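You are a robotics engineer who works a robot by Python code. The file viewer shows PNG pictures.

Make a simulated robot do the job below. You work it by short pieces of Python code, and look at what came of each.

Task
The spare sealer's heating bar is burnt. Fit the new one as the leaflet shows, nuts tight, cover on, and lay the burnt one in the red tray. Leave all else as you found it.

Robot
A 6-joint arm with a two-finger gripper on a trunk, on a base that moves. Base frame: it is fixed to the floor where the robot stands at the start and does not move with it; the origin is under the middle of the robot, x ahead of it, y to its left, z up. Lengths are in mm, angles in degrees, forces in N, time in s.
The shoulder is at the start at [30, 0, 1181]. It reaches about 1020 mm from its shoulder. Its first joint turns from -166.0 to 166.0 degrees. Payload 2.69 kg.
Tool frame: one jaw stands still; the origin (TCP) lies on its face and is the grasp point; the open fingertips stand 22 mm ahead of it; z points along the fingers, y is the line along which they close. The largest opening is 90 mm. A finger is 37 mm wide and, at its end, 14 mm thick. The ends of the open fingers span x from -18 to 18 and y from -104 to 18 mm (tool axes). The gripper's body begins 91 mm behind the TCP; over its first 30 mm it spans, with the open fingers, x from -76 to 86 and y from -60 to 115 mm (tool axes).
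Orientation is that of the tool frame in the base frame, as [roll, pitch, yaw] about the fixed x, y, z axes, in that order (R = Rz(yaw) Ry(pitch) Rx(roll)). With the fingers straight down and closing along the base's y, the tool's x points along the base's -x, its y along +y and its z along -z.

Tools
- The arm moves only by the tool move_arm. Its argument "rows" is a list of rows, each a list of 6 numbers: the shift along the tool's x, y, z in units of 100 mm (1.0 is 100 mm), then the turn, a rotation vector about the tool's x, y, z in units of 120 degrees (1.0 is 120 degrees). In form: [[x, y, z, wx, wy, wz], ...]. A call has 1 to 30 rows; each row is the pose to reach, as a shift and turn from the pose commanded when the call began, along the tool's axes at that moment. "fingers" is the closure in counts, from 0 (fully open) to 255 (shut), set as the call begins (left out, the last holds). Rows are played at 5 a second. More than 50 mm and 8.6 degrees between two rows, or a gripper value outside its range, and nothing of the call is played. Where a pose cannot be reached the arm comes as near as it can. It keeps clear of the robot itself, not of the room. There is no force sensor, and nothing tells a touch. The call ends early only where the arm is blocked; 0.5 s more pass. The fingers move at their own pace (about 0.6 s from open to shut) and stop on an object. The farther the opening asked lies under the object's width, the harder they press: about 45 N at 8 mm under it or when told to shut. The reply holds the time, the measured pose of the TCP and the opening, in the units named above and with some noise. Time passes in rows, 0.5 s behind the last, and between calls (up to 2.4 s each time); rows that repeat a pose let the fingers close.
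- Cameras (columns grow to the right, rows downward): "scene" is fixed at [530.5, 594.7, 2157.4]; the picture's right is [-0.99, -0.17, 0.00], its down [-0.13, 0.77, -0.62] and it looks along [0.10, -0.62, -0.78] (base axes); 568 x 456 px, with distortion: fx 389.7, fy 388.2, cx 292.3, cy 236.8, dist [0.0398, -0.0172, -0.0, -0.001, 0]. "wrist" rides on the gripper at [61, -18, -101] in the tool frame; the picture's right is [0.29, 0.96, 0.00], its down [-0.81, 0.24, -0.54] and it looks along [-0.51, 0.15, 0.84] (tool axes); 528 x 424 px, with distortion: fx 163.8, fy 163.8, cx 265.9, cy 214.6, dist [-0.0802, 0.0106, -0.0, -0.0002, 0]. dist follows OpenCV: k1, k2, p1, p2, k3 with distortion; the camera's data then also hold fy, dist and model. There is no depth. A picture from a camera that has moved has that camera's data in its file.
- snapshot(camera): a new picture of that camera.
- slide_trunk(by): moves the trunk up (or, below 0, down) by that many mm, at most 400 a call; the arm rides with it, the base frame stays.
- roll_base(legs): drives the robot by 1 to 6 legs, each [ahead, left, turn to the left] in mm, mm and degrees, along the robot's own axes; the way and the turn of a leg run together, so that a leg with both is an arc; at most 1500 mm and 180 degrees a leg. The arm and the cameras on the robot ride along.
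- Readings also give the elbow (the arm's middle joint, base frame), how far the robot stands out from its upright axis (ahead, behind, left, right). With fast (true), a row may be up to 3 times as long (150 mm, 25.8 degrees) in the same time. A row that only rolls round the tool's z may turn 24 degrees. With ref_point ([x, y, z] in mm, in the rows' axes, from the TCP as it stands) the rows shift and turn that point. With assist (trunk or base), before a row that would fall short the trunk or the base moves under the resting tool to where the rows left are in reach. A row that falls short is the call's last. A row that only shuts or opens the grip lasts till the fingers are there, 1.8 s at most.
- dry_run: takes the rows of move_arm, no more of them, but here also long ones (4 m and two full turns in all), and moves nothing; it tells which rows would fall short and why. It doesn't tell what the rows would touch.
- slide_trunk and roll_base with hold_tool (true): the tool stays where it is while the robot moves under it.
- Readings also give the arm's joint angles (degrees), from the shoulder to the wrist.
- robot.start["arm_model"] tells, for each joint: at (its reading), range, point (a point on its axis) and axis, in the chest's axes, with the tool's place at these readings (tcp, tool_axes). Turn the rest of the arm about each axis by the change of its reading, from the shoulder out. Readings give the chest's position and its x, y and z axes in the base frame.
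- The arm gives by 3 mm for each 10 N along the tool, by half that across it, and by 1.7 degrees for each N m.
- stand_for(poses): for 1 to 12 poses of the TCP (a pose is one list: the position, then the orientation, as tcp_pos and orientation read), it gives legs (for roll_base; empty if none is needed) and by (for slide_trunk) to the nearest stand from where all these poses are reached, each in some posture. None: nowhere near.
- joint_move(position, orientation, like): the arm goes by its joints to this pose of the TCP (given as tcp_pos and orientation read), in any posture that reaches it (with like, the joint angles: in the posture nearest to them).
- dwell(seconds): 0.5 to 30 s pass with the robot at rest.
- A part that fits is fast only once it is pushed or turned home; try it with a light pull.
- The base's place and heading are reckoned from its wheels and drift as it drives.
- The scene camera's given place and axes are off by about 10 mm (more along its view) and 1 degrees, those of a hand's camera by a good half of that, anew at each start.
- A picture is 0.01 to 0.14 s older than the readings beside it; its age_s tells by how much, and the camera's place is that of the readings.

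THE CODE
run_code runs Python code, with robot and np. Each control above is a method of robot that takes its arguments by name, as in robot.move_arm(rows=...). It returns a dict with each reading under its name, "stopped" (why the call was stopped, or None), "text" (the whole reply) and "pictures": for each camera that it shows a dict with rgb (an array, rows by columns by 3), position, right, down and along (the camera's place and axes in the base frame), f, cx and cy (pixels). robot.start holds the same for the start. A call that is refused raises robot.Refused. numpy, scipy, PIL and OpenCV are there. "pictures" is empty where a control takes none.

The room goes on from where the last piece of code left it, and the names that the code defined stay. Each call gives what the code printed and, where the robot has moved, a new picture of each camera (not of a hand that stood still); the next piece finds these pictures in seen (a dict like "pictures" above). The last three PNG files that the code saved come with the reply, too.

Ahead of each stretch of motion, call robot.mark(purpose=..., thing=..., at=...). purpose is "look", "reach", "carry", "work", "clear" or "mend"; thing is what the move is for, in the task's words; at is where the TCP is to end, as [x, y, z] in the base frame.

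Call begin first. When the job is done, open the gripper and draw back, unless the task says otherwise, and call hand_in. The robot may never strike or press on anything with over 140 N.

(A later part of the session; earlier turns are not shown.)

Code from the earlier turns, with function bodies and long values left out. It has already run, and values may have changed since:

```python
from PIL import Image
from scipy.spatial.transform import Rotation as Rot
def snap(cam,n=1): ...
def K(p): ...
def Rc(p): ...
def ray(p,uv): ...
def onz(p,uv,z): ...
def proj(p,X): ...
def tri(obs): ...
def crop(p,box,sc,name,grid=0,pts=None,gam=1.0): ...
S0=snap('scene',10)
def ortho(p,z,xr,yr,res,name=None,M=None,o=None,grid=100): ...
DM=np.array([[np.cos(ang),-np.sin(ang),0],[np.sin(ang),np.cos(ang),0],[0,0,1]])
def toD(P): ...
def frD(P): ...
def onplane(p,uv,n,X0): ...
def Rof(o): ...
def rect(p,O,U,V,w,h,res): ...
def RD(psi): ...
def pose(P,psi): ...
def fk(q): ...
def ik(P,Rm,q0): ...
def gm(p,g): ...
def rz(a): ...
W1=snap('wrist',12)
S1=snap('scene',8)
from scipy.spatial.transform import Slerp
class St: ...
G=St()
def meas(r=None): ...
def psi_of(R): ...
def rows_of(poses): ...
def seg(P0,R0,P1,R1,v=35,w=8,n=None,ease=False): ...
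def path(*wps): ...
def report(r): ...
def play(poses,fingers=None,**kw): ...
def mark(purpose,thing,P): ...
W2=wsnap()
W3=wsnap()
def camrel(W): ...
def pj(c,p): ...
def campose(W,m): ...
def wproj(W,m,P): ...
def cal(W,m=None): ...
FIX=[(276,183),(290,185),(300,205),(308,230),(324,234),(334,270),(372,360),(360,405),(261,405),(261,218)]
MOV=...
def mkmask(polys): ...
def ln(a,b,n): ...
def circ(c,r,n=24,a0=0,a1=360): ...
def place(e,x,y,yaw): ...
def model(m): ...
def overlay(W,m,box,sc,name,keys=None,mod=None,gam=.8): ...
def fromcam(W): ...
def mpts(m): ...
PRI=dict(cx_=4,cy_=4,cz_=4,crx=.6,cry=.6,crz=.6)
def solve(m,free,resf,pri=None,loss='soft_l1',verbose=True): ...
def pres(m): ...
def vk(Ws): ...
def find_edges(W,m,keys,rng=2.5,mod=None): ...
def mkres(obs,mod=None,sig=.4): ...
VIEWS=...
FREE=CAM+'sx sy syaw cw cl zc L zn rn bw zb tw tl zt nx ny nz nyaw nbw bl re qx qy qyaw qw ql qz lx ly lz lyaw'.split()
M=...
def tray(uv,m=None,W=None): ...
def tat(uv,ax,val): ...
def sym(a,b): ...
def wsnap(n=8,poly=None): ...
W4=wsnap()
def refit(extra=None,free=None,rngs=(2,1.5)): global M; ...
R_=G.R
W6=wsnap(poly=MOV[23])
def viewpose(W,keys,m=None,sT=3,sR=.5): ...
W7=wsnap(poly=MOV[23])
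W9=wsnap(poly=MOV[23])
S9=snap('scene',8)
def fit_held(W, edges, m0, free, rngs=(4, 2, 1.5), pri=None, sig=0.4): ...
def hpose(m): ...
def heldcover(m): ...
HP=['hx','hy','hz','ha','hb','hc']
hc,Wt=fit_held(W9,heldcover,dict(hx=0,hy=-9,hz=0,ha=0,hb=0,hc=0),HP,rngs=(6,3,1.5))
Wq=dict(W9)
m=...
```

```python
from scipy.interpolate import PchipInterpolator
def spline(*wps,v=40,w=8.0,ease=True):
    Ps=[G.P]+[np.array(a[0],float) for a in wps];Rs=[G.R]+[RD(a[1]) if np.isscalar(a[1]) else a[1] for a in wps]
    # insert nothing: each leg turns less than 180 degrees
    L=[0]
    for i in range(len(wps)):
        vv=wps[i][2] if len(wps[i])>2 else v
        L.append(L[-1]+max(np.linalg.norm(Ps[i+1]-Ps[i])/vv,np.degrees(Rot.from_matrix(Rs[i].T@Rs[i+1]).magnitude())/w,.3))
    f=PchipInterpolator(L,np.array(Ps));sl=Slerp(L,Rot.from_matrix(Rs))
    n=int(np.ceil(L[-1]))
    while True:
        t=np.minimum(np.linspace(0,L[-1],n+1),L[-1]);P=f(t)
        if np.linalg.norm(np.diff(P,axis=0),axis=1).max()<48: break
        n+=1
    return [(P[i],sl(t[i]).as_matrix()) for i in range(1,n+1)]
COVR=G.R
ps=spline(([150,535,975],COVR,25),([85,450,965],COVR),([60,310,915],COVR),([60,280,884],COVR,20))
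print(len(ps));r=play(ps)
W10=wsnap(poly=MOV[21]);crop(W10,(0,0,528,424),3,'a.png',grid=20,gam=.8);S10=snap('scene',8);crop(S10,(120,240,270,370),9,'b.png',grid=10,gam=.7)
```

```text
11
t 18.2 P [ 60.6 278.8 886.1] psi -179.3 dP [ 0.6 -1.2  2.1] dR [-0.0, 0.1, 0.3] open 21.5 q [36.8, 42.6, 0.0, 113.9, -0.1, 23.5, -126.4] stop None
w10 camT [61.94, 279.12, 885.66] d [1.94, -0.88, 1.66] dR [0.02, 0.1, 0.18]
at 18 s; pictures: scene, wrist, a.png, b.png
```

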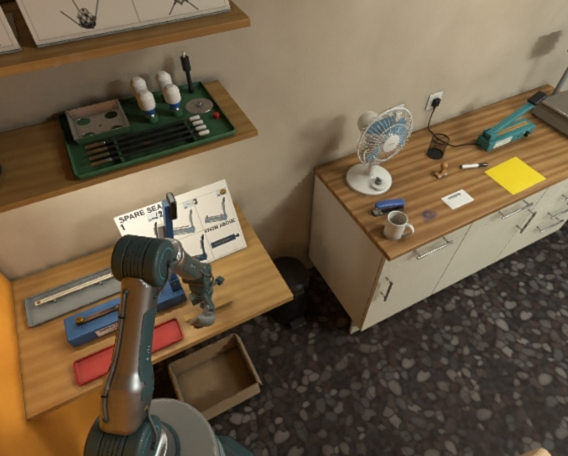

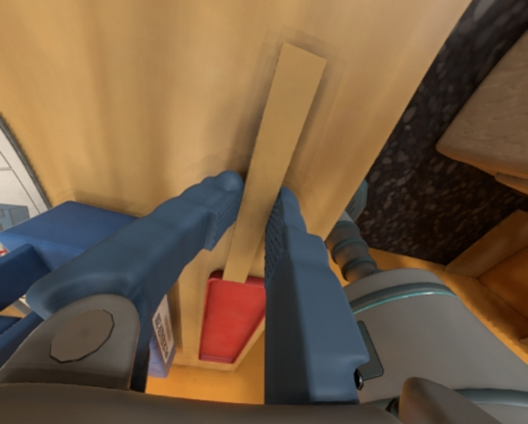

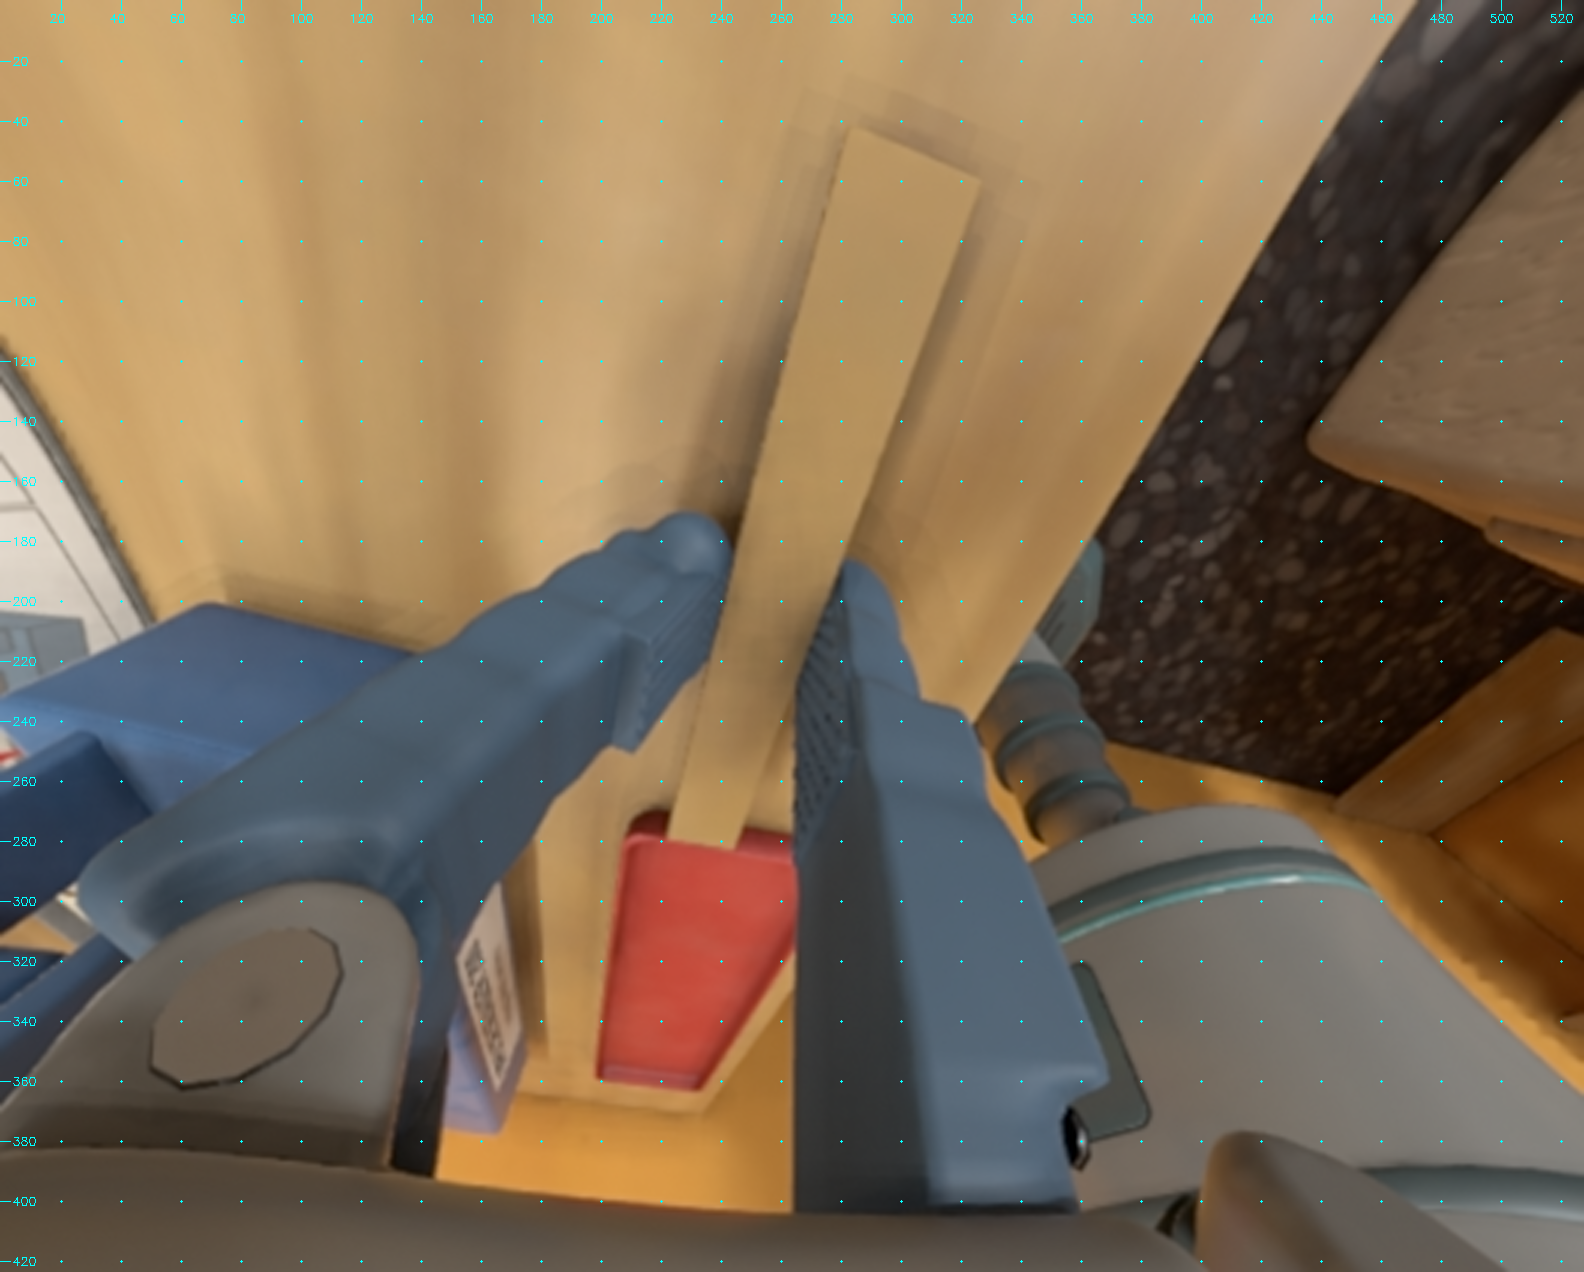

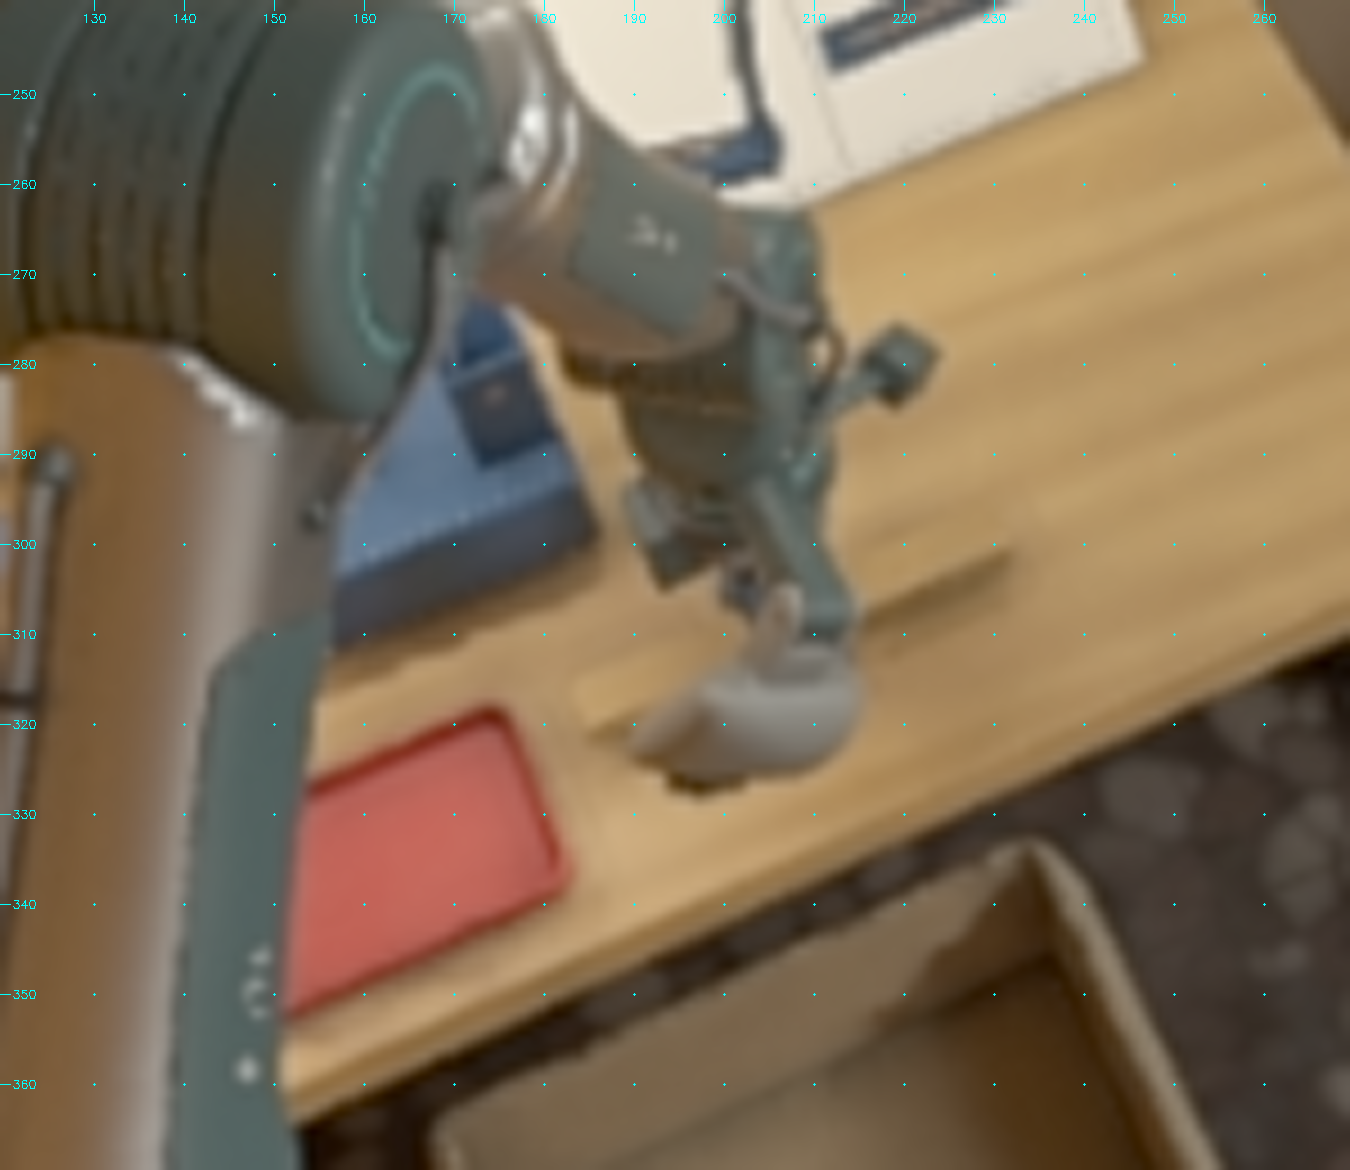

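```python
def deskmod(m):
    Q=lambda e:place(e,m['dx'],500,m['dyaw'])
    return dict(front=Q(ln([0,-450,m['dz']],[0,380,m['dz']],120)))
m=dict(M);m.update(dx=-22,dyaw=.5,dz=855)
for W in (W1,W10):
    print([toD(frD(onz(cal(W),uv,855))) for uv in ([(200,14),(300,46)] if W is W1 else [(460,17),(400,118),(340,215)])])
for rng in (8,4,2):
    ob=[(W,find_edges(W,m,['front'],rng,mod=deskmod)) for W in (W1,W2,W3,W4,W10)]
    m=solve(m,['dx','dyaw','dz']+vk([W10]),mkres(ob,mod=deskmod),pri={W10['key']+a:.7 for a in('tx','ty','tz')})
print([len(o) for W,o in ob])
DESK={k:m[k] for k in('dx','dyaw','dz')}
overlay(W10,m,(0,0,528,424),2.5,'a.png',mod=lambda m:{**deskmod(m),**model(m)})
```

```text
[array([-17.2, 478.3, 855. ]), array([-24.5, 640.2, 855. ])]
[array([-11.8, 136.3, 855. ]), array([-12.8, 191.9, 855. ]), array([-12.5, 280.8, 855. ])]
dx=-19.56(0.26) dyaw=0.12(0.04) dz=852.21(0.29) | rms 4.49
dx=-19.33(0.24) dyaw=0.12(0.04) dz=852.48(0.27) | rms 3.77
dx=-19.12(0.24) dyaw=0.13(0.04) dz=852.93(0.27) | rms 2.5
[56, 35, 44, 33, 58]
at 18 s; pictures: a.png
```

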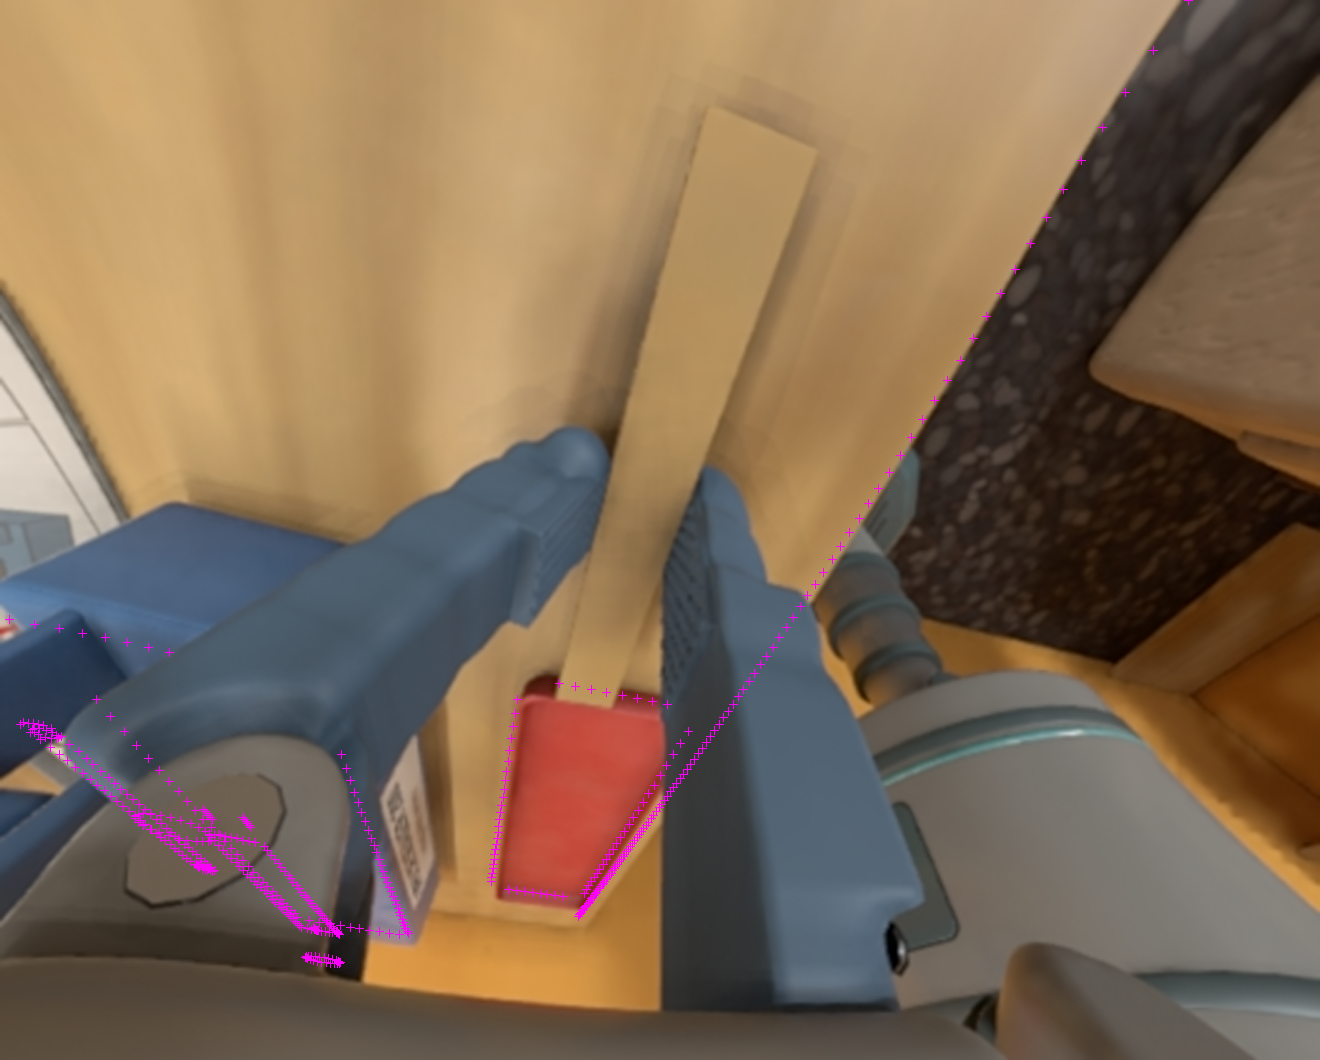

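```python
_model0=model
def model(m):
    E=_model0(m)
    E['desk']=place(ln([0,-450,m['dz']],[0,380,m['dz']],80),m['dx'],500,m['dyaw'])
    return E
M.update(DESK)
HELDC=[(280,36),(332,58),(250,290),(218,284)]
W10['mask']=mkmask([FIX,MOV[21],HELDC])
W9['mask']=mkmask([FIX,MOV[21],HELDC]);W6['mask']=mkmask([FIX,MOV[23],MOV[45]])
VIEWS=[(W,ks+['desk']) for W,ks in VIEWS]+[(W9,['bar','top','new_f','new_R','eye','red','leaf','desk']),(W10,['red','desk','top_L'])]
FREE+=['dx','dyaw','dz']
# first align the new view by picked points
def xres(m):
    Q=lambda p:np.r_[rz(m['qyaw'])@p[:2]+[m['qx'],m['qy']],p[2]]
    return np.r_[wproj(W10,m,Q([m['qw']-3,m['ql']-3,m['qz']]))[0]-(199,359.5),wproj(W10,m,Q([-m['qw']+3,m['ql']-3,m['qz']]))[0]-(233,363)]/.7
obs=[(W,find_edges(W,M,ks,2)) for W,ks in VIEWS[:-1]];er=mkres(obs)
M=solve(M,FREE+vk([W for W,_ in VIEWS]),lambda m:np.r_[er(m),pres(m),xres(m)],pri=dict(nbw=(8,.3)))
refit(rngs=(4,2.5,1.5))
for W,_ in VIEWS: print(W['key'],[round(float(M[k]),2) for k in vk([W])])
overlay(W10,M,(0,0,528,424),2.5,'a.png',keys=['red','desk','top']);overlay(W1,M,(100,0,440,260),4,'b.png')
print(G.last['text'])
```

```text
cx_=-1.49(0.47) cy_=-1.85(0.66) cz_=-0.11(3.90) crx=0.02(0.06) cry=-0.48(0.05) crz=-0.19(0.28) sx=195.05(0.39) sy=549.38(0.35) syaw=0.79(0.28) cw=11.48(0.04) cl=89.61(0.26) zc=931.97(3.93) L=129.93(0.38) zn=942.19(3.93) rn=11.78(0.07) bw=7.86(0.07) zb=929.25(3.96) tw=45.28(0.17) tl=180.53(0.60) zt=914.30(3.94) nx=379.89(0.94) ny=685.07(0.98) nz=873.93(4.00) nyaw=1.42(0.31) nbw=7.92(0.14) bl=141.93(0.44) re=6.01(0.08) qx=48.75(0.51) qy=565.76(0.91) qyaw=0.92(0.29) qw=44.97(0.13) ql=175.47(0.45) qz=867.47(3.95) lx=459.66(1.58) ly=465.35(1.29) lz=858.24(4.09) lyaw=2.48(0.29) dx=-16.10(0.80) dyaw=0.92(0.29) dz=855.38(3.96) | rms 0.98
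cx_=-0.68(0.42) cy_=-0.80(0.37) cz_=-0.05(3.90) crx=0.25(0.06) cry=-0.61(0.05) crz=-0.01(0.10) sx=194.76(0.28) sy=549.00(0.34) syaw=0.62(0.10) cw=11.47(0.04) cl=89.64(0.24) zc=932.20(3.92) L=129.77(0.35) zn=942.55(3.92) rn=11.75(0.07) bw=7.83(0.07) zb=929.82(3.95) tw=45.19(0.16) tl=180.62(0.56) zt=914.67(3.94) nx=380.05(0.86) ny=683.89(0.54) nz=874.99(3.99) nyaw=1.27(0.16) nbw=8.08(0.14) bl=141.76(0.41) re=6.04(0.08) qx=51.62(0.44) qy=566.27(0.53) qyaw=0.86(0.10) qw=43.53(0.10) ql=173.84(0.40) qz=870.65(3.94) lx=458.83(1.35) ly=464.13(0.54) lz=860.06(4.07) lyaw=2.19(0.12) dx=-16.48(0.57) dyaw=0.80(0.09) dz=854.06(3.95) | rms 0.77
w1 [0.16, 0.08, 0.2, 0.01, 0.03, -0.03]
w2 [-0.22, -0.24, -0.36, 0.02, 0.05, 0.01]
w3 [0.3, -0.36, 0.14, -0.02, -0.02, 0.02]
w4 [0.38, 0.18, -0.11, 0.01, -0.05, 0.0]
w9 [-0.63, 0.36, 0.09, 0.08, -0.03, -0.05]
w10 [0.01, -0.01, 0.04, -0.01, 0.03, 0.05]
time_s: 18.2
tcp_pos: [917.0, -45.4, 886.1]
orientation: [179.9, 0.0, -142.7]
opening: 21.5
joint angles: [36.8, 42.6, 0.0, 113.9, -0.1, 23.5, -126.4]
elbow: [911.0, 142.3, 1452.4]
joints allow a turn about the tool's z of: [300.0, -40.0]
trunk travel left (down, up): [-250.0, 290.0]
robot x, y, heading: [892.7, 466.2, -52.4]
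stands out: [487.0, 270.0, 270.0, 382.0]
chest position: [892.9, 467.1, 1181.4]
chest axes: [[0.6088, -0.7933, -0.0027], [0.7933, 0.6088, 0.0018], [0.0002, -0.0033, 1.0]]
at 18 s; pictures: a.png, b.png
```

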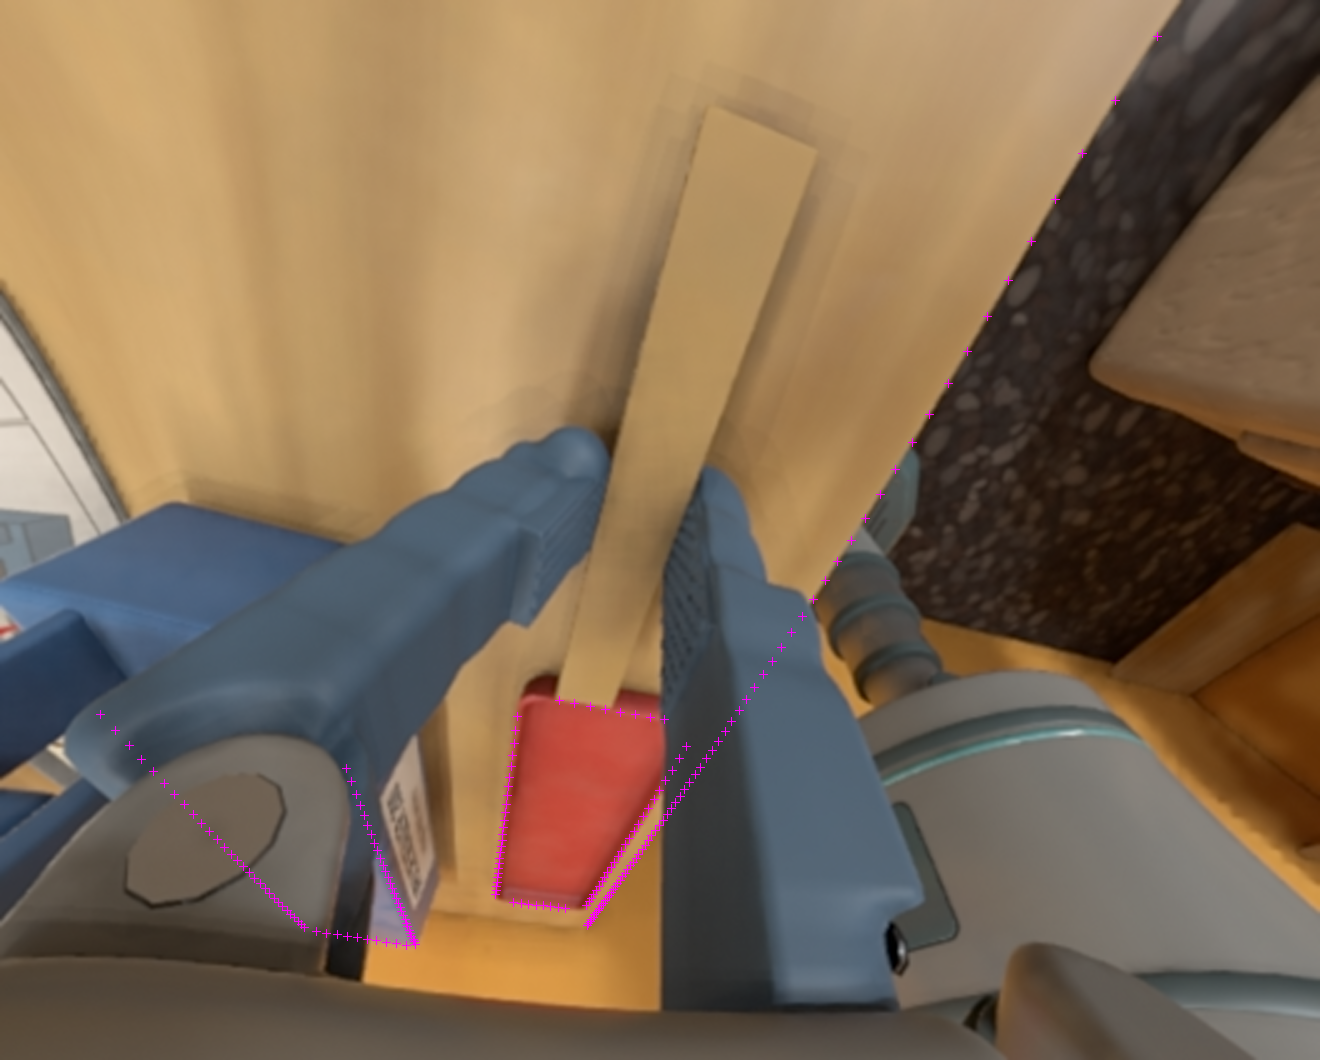

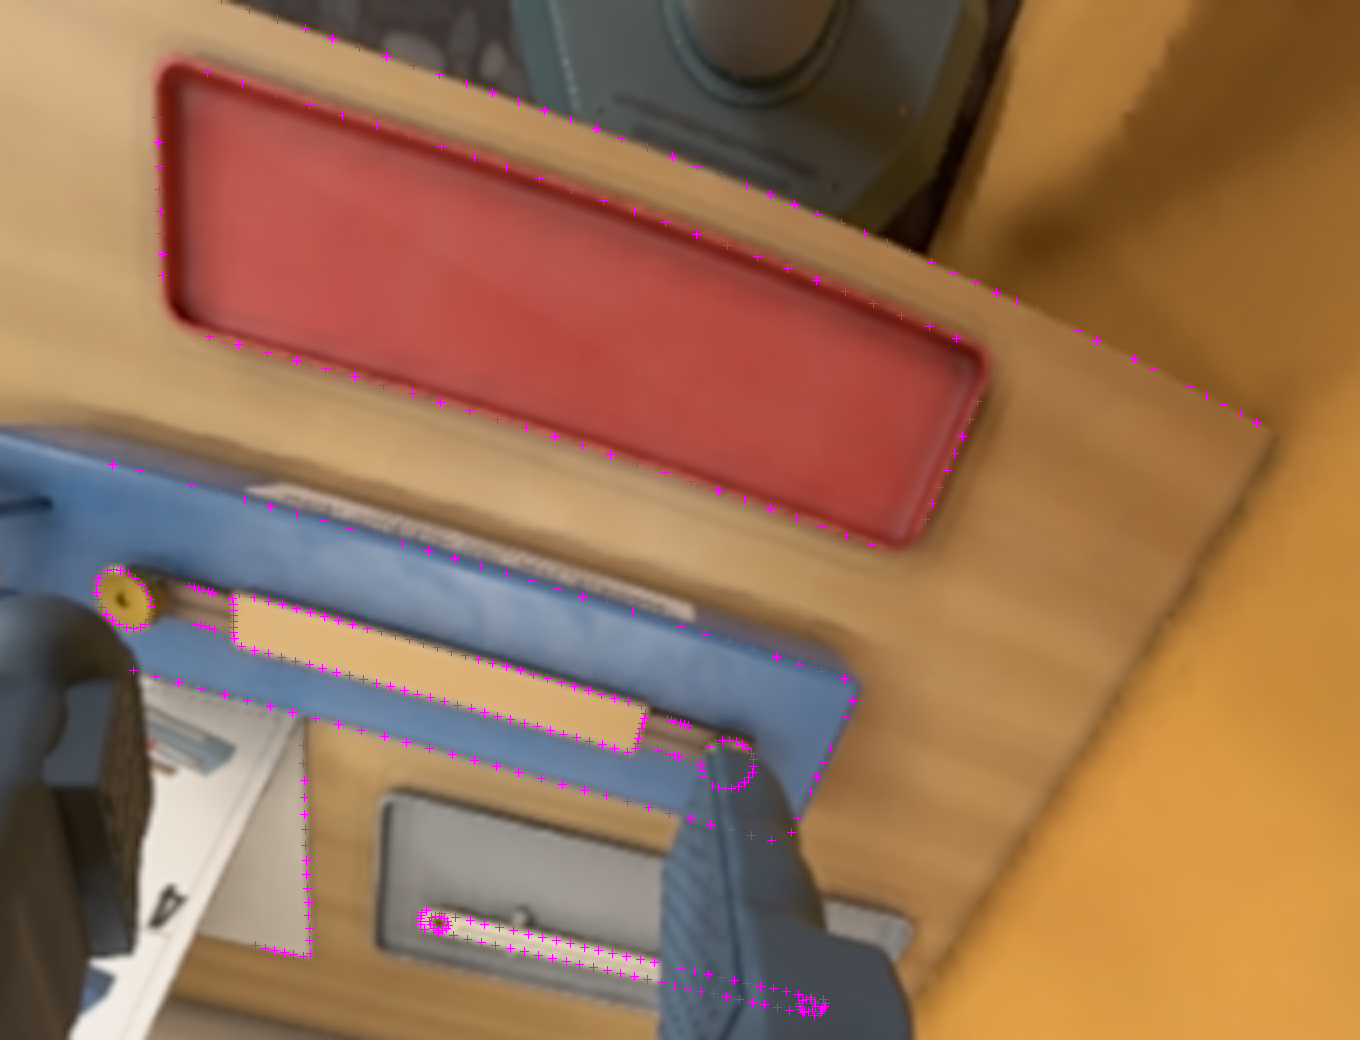

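```python
r=play([([60,280,877],COVR),([60,280,872.5],COVR),([60,280,869.5],COVR)])
W11=wsnap(poly=MOV[21]);W11['mask']=W7['mask']
hc3,_=fit_held(W11,heldcover,{k:hc[k] for k in HP},HP,rngs=(3,1.5))
```

```text
t 19.0 P [ 60.9 278.  871.5] psi -179.5 dP [ 0.9 -2.   2. ] dR [-0.0, 0.2, 0.1] open 21.5 q [36.7, 44.3, 0.0, 113.5, -0.3, 22.2, -126.0] stop None
w11 camT [61.32, 278.6, 871.75] d [1.32, -1.4, 2.25] dR [-0.11, 0.2, 0.18]
hx=0.68(0.19) hy=-9.02(0.05) hz=0.09(0.25) ha=3.49(1.04) hb=-0.53(0.24) hc=0.05(0.05) | rms 0.71
at 19 s; pictures: scene, wrist
```

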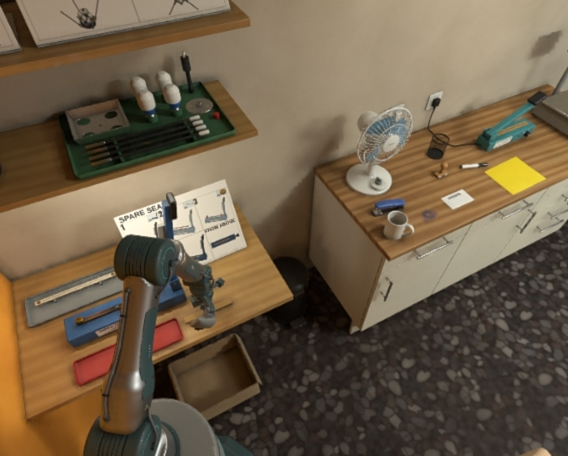

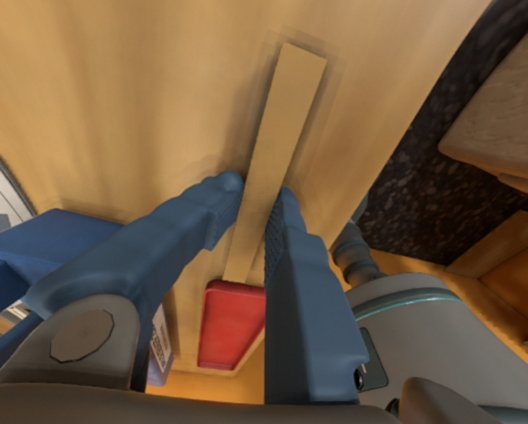

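```python
mark('clear',"cover",[58,280,900])
r=play([([60,280,870],COVR),([59,280,870.5],COVR)],fingers=150)
W12=wsnap(poly=MOV[45]);W12['mask']=mkmask([FIX,MOV[45],MOV[21]])
hc4,Wt=fit_held(W12,heldcover,{**{k:hc[k] for k in HP},'hz':4,'hy':-10},HP,rngs=(4,2.5,1.5))
overlay(Wt,hc4,(180,20,360,310),5,'a.png',mod=heldcover)
o,R=hpose(hc4);print('cover on desk',W12['T']+W12['TR']@o,psi_of(W12['TR']@R))
S12=snap('scene',8);crop(S12,(170,270,250,340),14,'b.png',grid=10,gam=.8)
```

```text
t 20.2 P [ 60.6 278.1 871.5] psi -179.3 dP [ 1.6 -1.9  1. ] dR [0.2, 0.2, 0.3] open 36.8 q [36.7, 44.3, 0.0, 113.5, -0.2, 22.1, -126.3] stop None
w12 camT [61.06, 278.67, 871.67] d [2.06, -1.33, 1.17] dR [-0.08, 0.18, 0.25]
hx=0.94(0.17) hy=-10.44(0.06) hz=1.61(0.22) ha=0.70(1.08) hb=-0.69(0.21) hc=0.08(0.05) | rms 0.74
cover on desk [ 71.5 277.8 870. ] -179.4419588661887
at 20 s; pictures: scene, wrist, a.png, b.png
```

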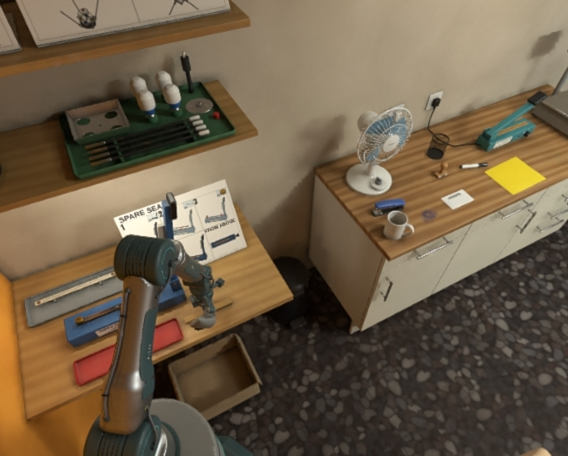

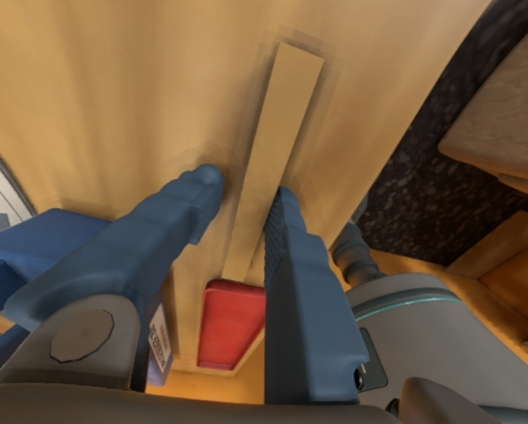

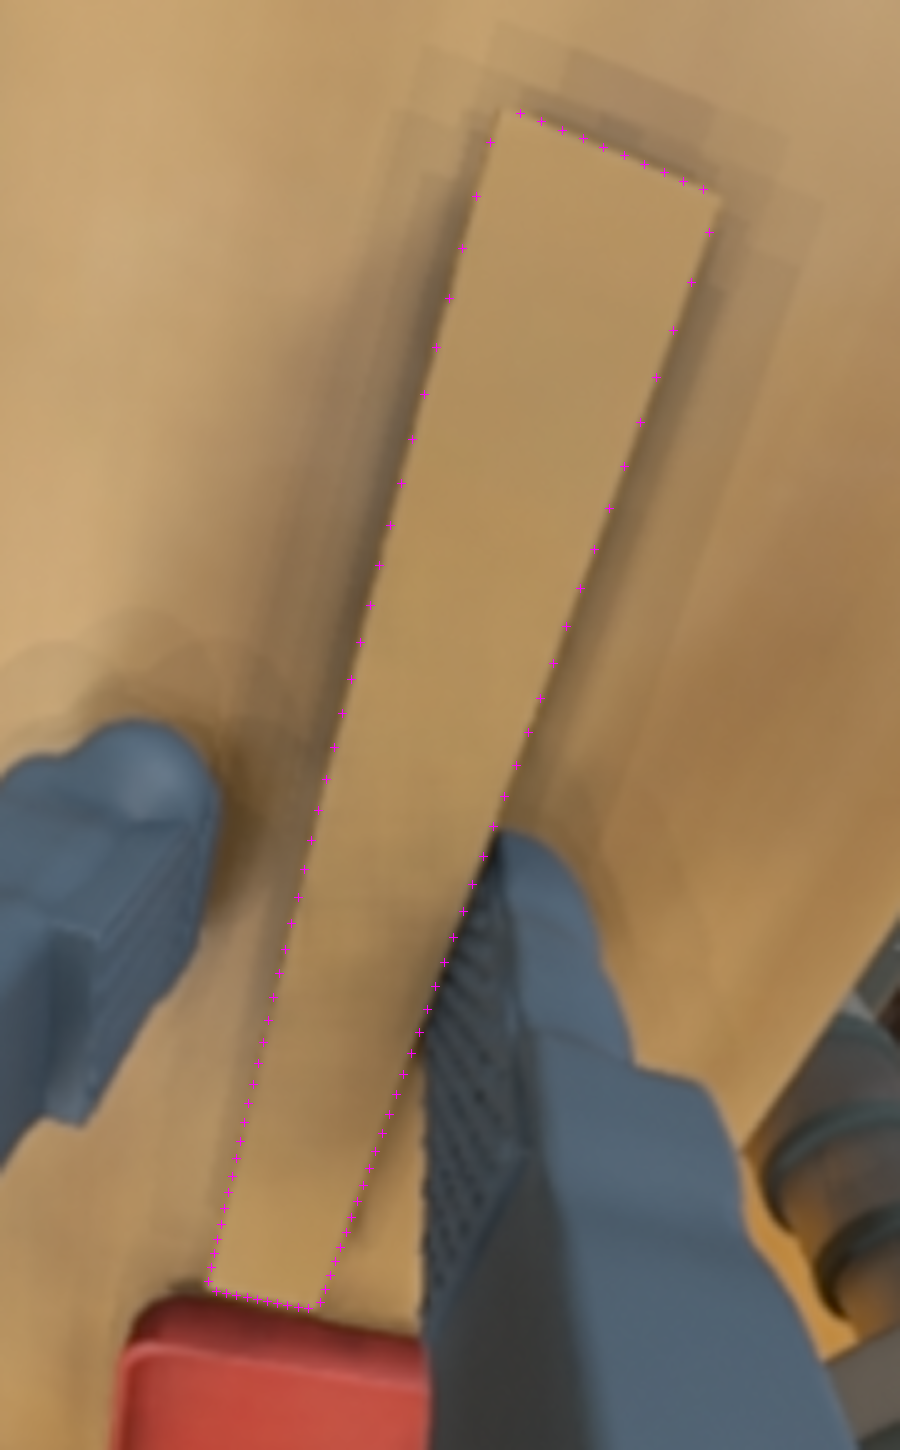

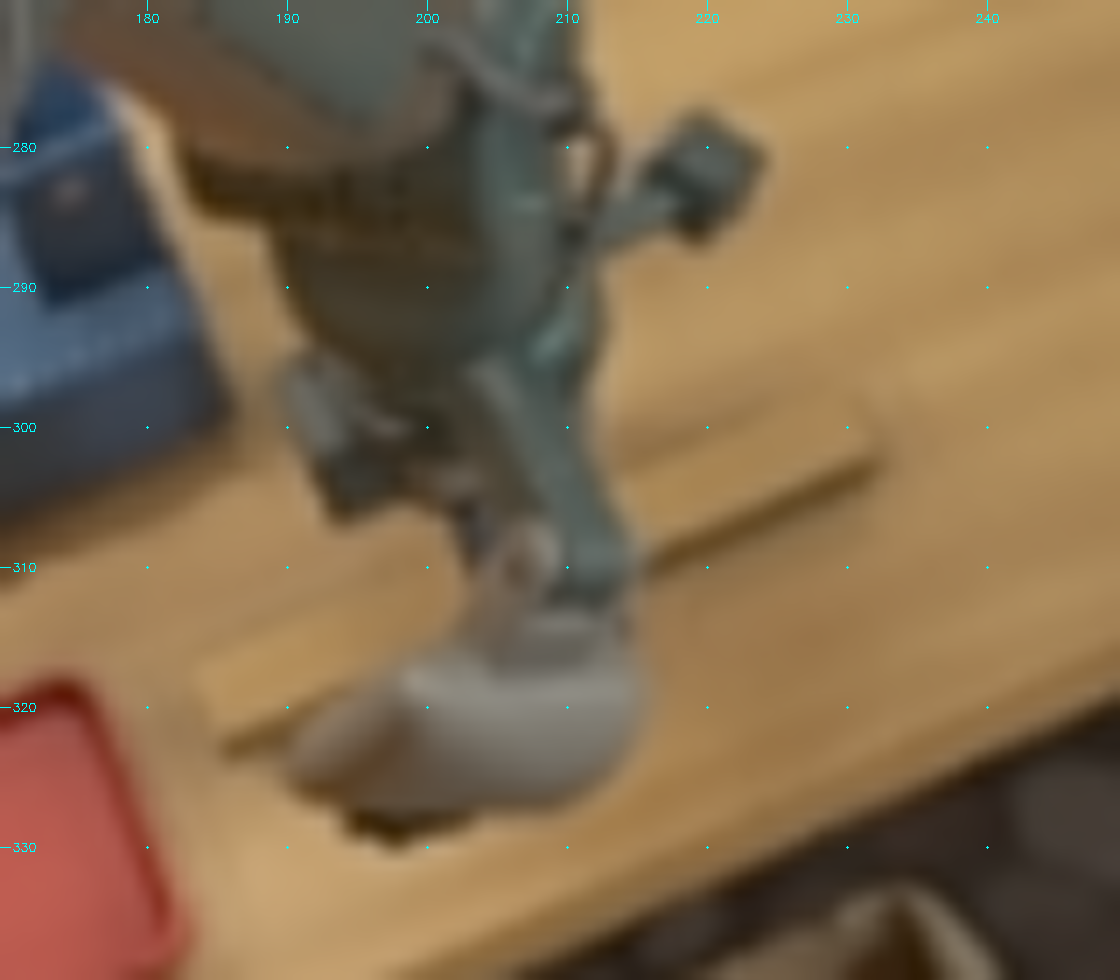

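```python
# the fixed tip is known to stand 22 mm ahead of the TCP: that fixes the camera's z
M['cz_']+=5
for k in 'zc zn zb zt nz qz lz dz'.split(): M[k]-=5
PRI['cz_']=(M['cz_'],.1)
COVER_DESK=np.array([71.5,277.8,865.0])
def nutshape(m):
    S=lambda e:place(e,m['sx'],m['sy'],m['syaw']);E={}
    for g in(-1,1):
        E['a%d'%g]=S(circ([0,g*m['L'],m['zn']-1],12.5,36));E['b%d'%g]=S(circ([0,g*m['L'],m['zb']],12.5,18))
    return E
ims=[]
for W,box in ((W1,(115,130,155,170)),(W2,(138,20,182,64)),(W6,(202,283,242,323)),(W3,(278,0,322,44))):
    overlay(W,M,box,int(600/(box[2]-box[0])),'t.png',mod=nutshape,gam=.6);a=np.array(Image.open('t.png').resize((400,400)))
    crop(W,box,int(600/(box[2]-box[0])),'t.png',gam=.6);ims.append(np.vstack([a,np.array(Image.open('t.png').resize((400,400)))]))
Image.fromarray(np.hstack(ims)).save('a.png')
# scene camera fitted to the present frame
def spose(m): return toD(S0['position'])+[m['ax'],m['ay'],m['az']],Rot.from_rotvec(np.radians([m['aa'],m['ab'],m['ac']])).as_matrix()@DM.T@Rc(S0)
def sproj(m,P): o,R=spose(m);return pj((np.atleast_2d(P)-o)@R,S0)
Q=mpts(M);SP=lambda p:np.r_[rz(M['syaw'])@np.array(p[:2])+[M['sx'],M['sy']],p[2]]
SO=[(Q['nutR'],(155.6,288)),(Q['nutL'],(78,319)),(Q['eyeR'],(112,273.5)),(Q['eyeL'],(38,302.2)),(Q['Lf'],(91.2,313)),(Q['Rf'],(144.7,291.3)),(SP([44,179.5,M['zt']]),(63,319)),(SP([-44,179.5,M['zt']]),(67,340)),(COVER_DESK+[-11.5,-90,0],(232,301.5)),(COVER_DESK+[-11.5,90,0],(185,322))]
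M.update(ax=0,ay=0,az=0,aa=0,ab=0,ac=0)
M=solve(M,'ax ay az aa ab ac'.split(),lambda m:np.concatenate([(sproj(m,P)[0]-uv)/.4 for P,uv in SO]),pri=dict(ax=20,ay=20,az=12,aa=1,ab=1,ac=1.3))
def scal():
    o,R=spose(M);q=dict(S0);q['position']=o;q['right'],q['down'],q['along']=R.T;return q
SC=scal()
crop(S1,(140,180,200,305),11,'b.png',grid=10,gam=.7);crop(W1,(0,90,130,200),10,'c.png',grid=10,gam=.7)
```

```text
ax=8.65(7.89) ay=-14.83(8.98) az=-4.75(6.68) aa=-0.68(0.32) ab=0.20(0.35) ac=-0.32(0.18) | rms 0.78
at 20 s; pictures: a.png, b.png, c.png
```

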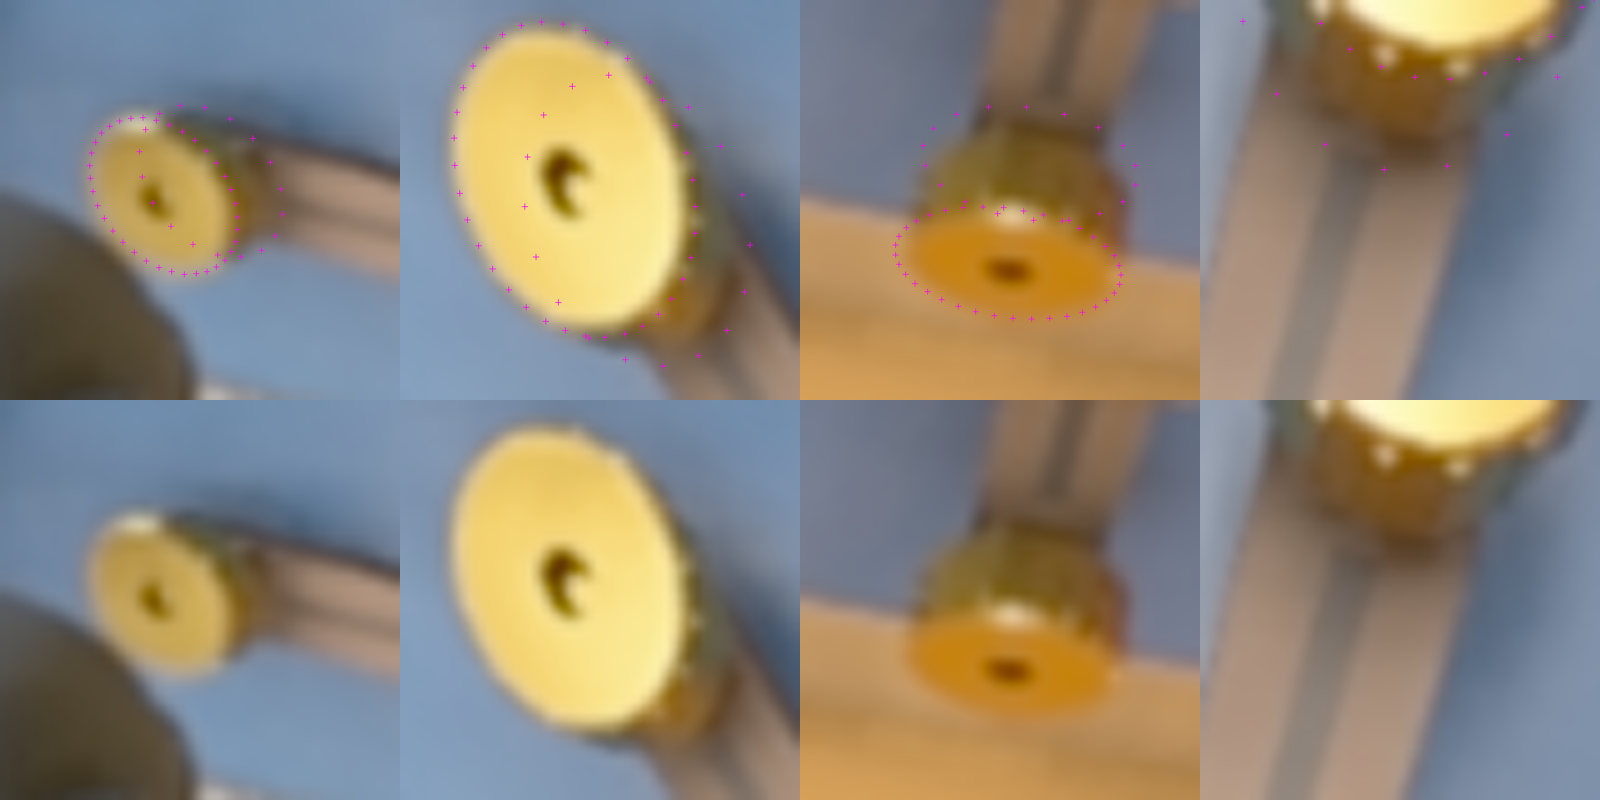

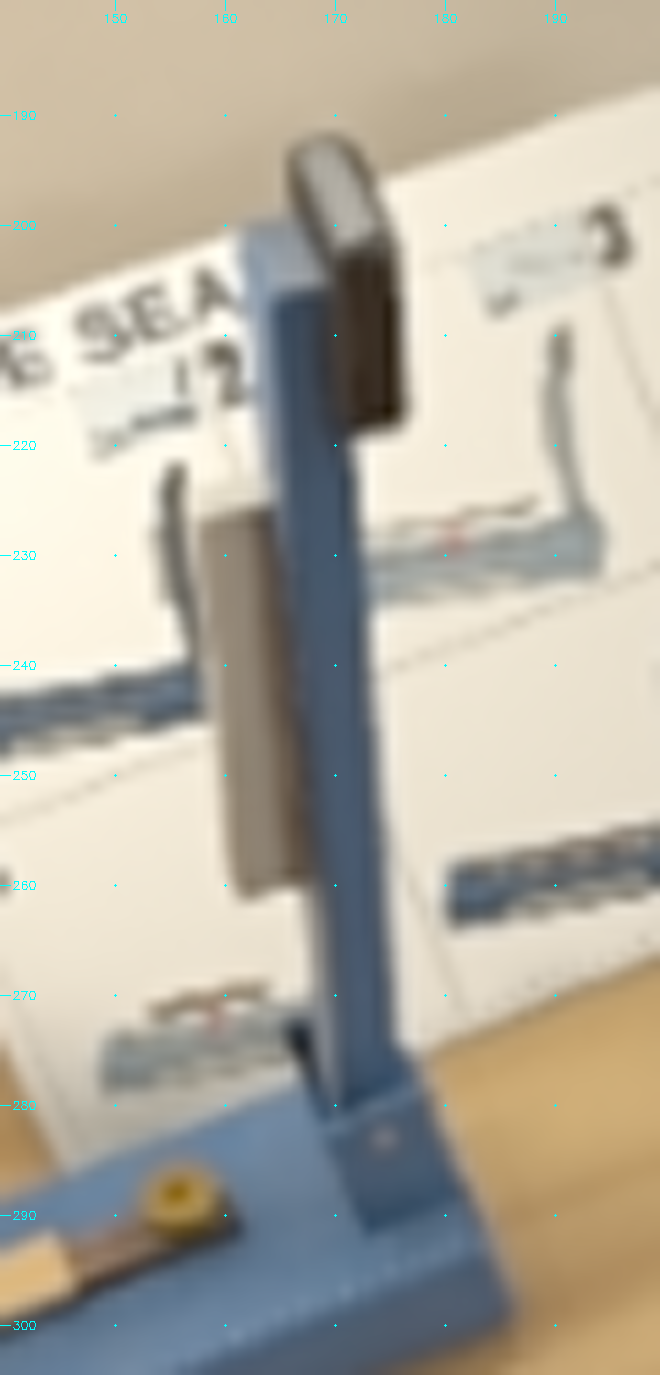

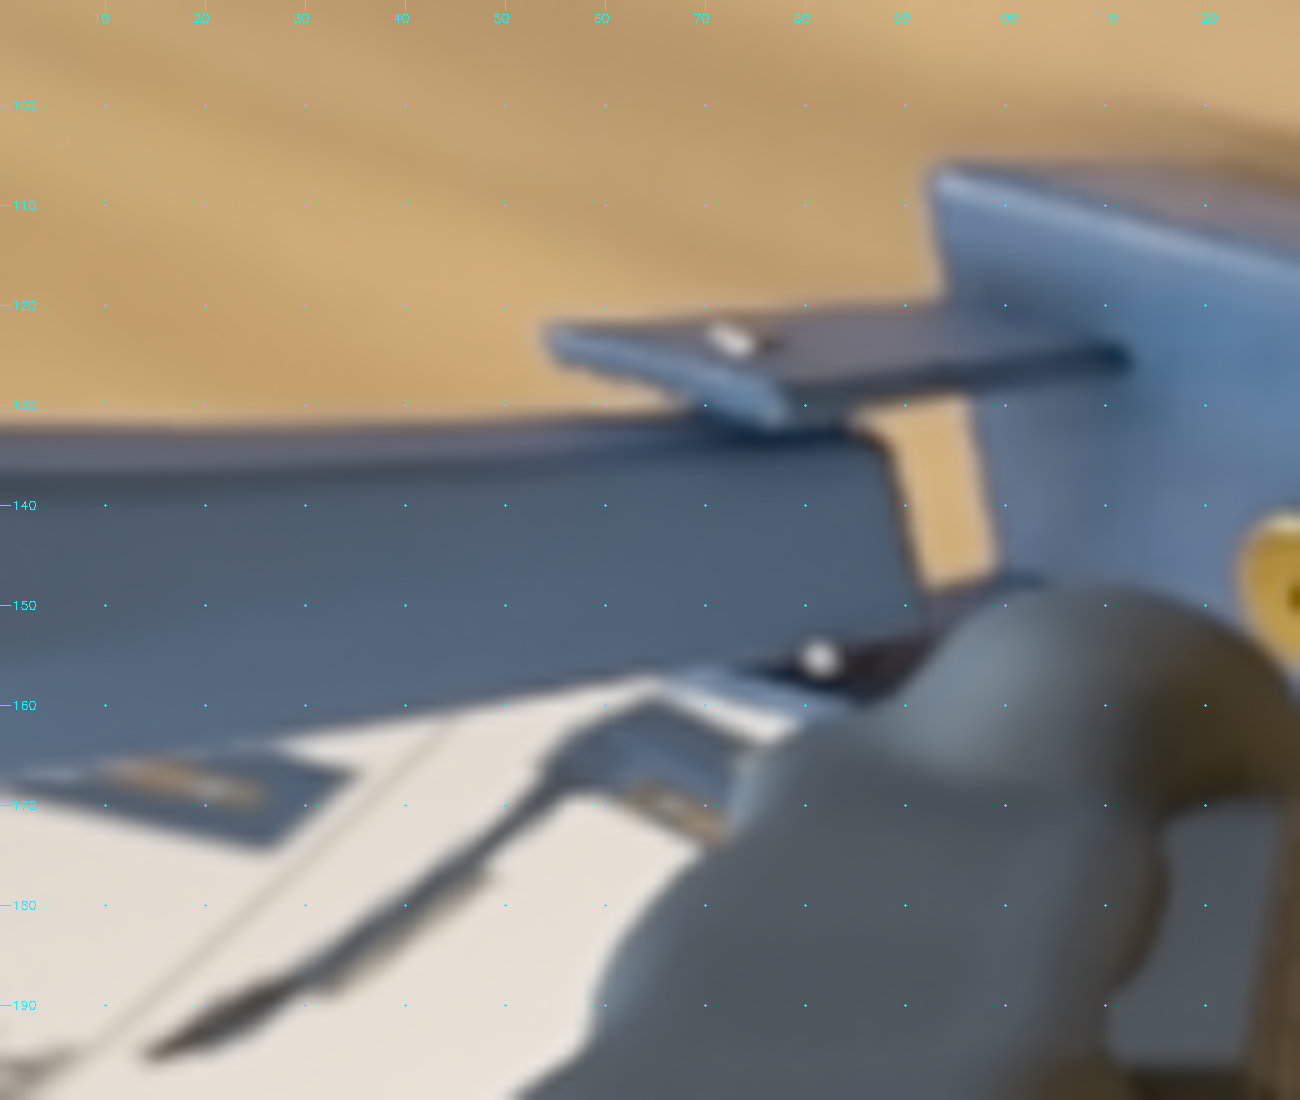

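```python
ex=np.array([1.,0,0])
def sX(uv,X): return onplane(SC,uv,ex,np.array([X,0,0]))
for n,uv,X in [('pad bottom front',(161.3,261.3),189),('pad top front',(157.6,226.8),189),('lever top front',(164.3,206),182),('lever low front',(170.3,280),182),('lever back',(175.5,275),182),('bracket top front',(169.5,282),175),('bracket bot front',(173,291.5),175),('pin',(174.5,283),175),('handle top',(171,202.5),176)]:
    print(n,sX(uv,X))
c1=cal(W1)
print('pin',tri([(SC,(174.5,283)),(c1,(72.7,123.5))]),'br top front',tri([(SC,(169.5,282)),(c1,(78,129))]),'br bot',tri([(SC,(173,291.5)),(c1,(112.5,124.5))]))
for uv in [(88,134),(50,135.5),(2,137.5)]: print([onplane(c1,uv,ex,np.array([X,0,0])) for X in (180,183)])
for uv in [(93,152),(60,158),(2,167)]: print([onplane(c1,uv,ex,np.array([X,0,0])) for X in (210,213)])
print(mpts(M)['nutR'],mpts(M)['nutL'])
```

```text
pad bottom front [ 189.   364.7 1077.2]
pad top front [ 189.   335.  1240.2]
lever top front [ 182.   296.6 1320.6]
lever low front [182.  361.8 968.8]
lever back [182.  339.3 985.5]
bracket top front [175.  366.7 968.9]
bracket bot front [175.  368.7 905.3]
pin [175.  352.6 952. ]
handle top [ 176.   276.2 1331.3]
pin (array([170.3, 352.2, 960.4]), [1.1, 1.1]) br top front (array([174.3, 366.7, 969.3]), [0.4, 0.4]) br bot (array([172.9, 368.6, 908.3]), [0.1, 0.1])
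[array([180. , 373.7, 962.2]), array([183. , 365.9, 954.5])]
[array([ 180. ,  361. , 1001.4]), array([183. , 352.8, 995. ])]
[array([ 180. ,  355.7, 1038.4]), array([ 183. ,  347.4, 1033.1])]
[array([210. , 368.1, 954.6]), array([213. , 362.1, 948.6])]
[array([210. , 360.5, 998.5]), array([213. , 354.2, 993.5])]
[array([ 210. ,  352.7, 1048.8]), array([ 213. ,  346.3, 1045. ])]
[196.2 419.2 937.6] [193.4 678.8 937.6]
at 20 s; pictures: none, as the robot has not moved
```

```python
TH=9.0
def RT(psi,th=TH,tx=0): return RD(psi)@Rot.from_euler('x',-th,degrees=True).as_matrix()@Rot.from_euler('y',tx,degrees=True).as_matrix()
def hv(psi): return np.array([np.cos(np.radians(psi)),np.sin(np.radians(psi)),0])
NL=mpts(M)['nutL'].copy();NR=mpts(M)['nutR'].copy()
def NP(N,psi,gap=0,dz=0,off=8.1): return np.array([N[0],N[1],N[2]+9.0+dz])+hv(psi)*(off+gap),RT(psi)
mark('reach',"left nut",NP(NL,-55)[0])
ps=spline(([58,281,905],COVR,18),([62,380,975],RT(145,2)),([85,520,1015],RT(90,5)),([150,610,1020],RT(25,8)))
print(len(ps));r=play(ps)
MOV[37]=[(205,162),(224,170),(226,195),(220,215),(198,248),(170,275),(146,305),(153,350),(147,400),(0,400),(0,295),(85,240),(135,200),(182,168)]
W13=wsnap(poly=MOV[37]);crop(W13,(0,0,528,424),3,'a.png',grid=20,gam=.9);S13=snap('scene',8);crop(S13,(20,220,170,340),9,'b.png',grid=10,gam=.7)
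```

```text
22
t 25.2 P [ 152.3  609.8 1020.7] psi 25.1 dP [ 2.3 -0.2  0.7] dR [-0.04, 0.31, 0.1] open 36.8 q [-2.8, 24.2, 0.0, 119.0, 5.8, 29.4, 63.8] stop None
w13 camT [149.96, 610.8, 1020.14] d [-0.04, 0.8, 0.14] dR [-0.12, 0.32, 0.09]
at 25 s; pictures: scene, wrist, a.png, b.png
```

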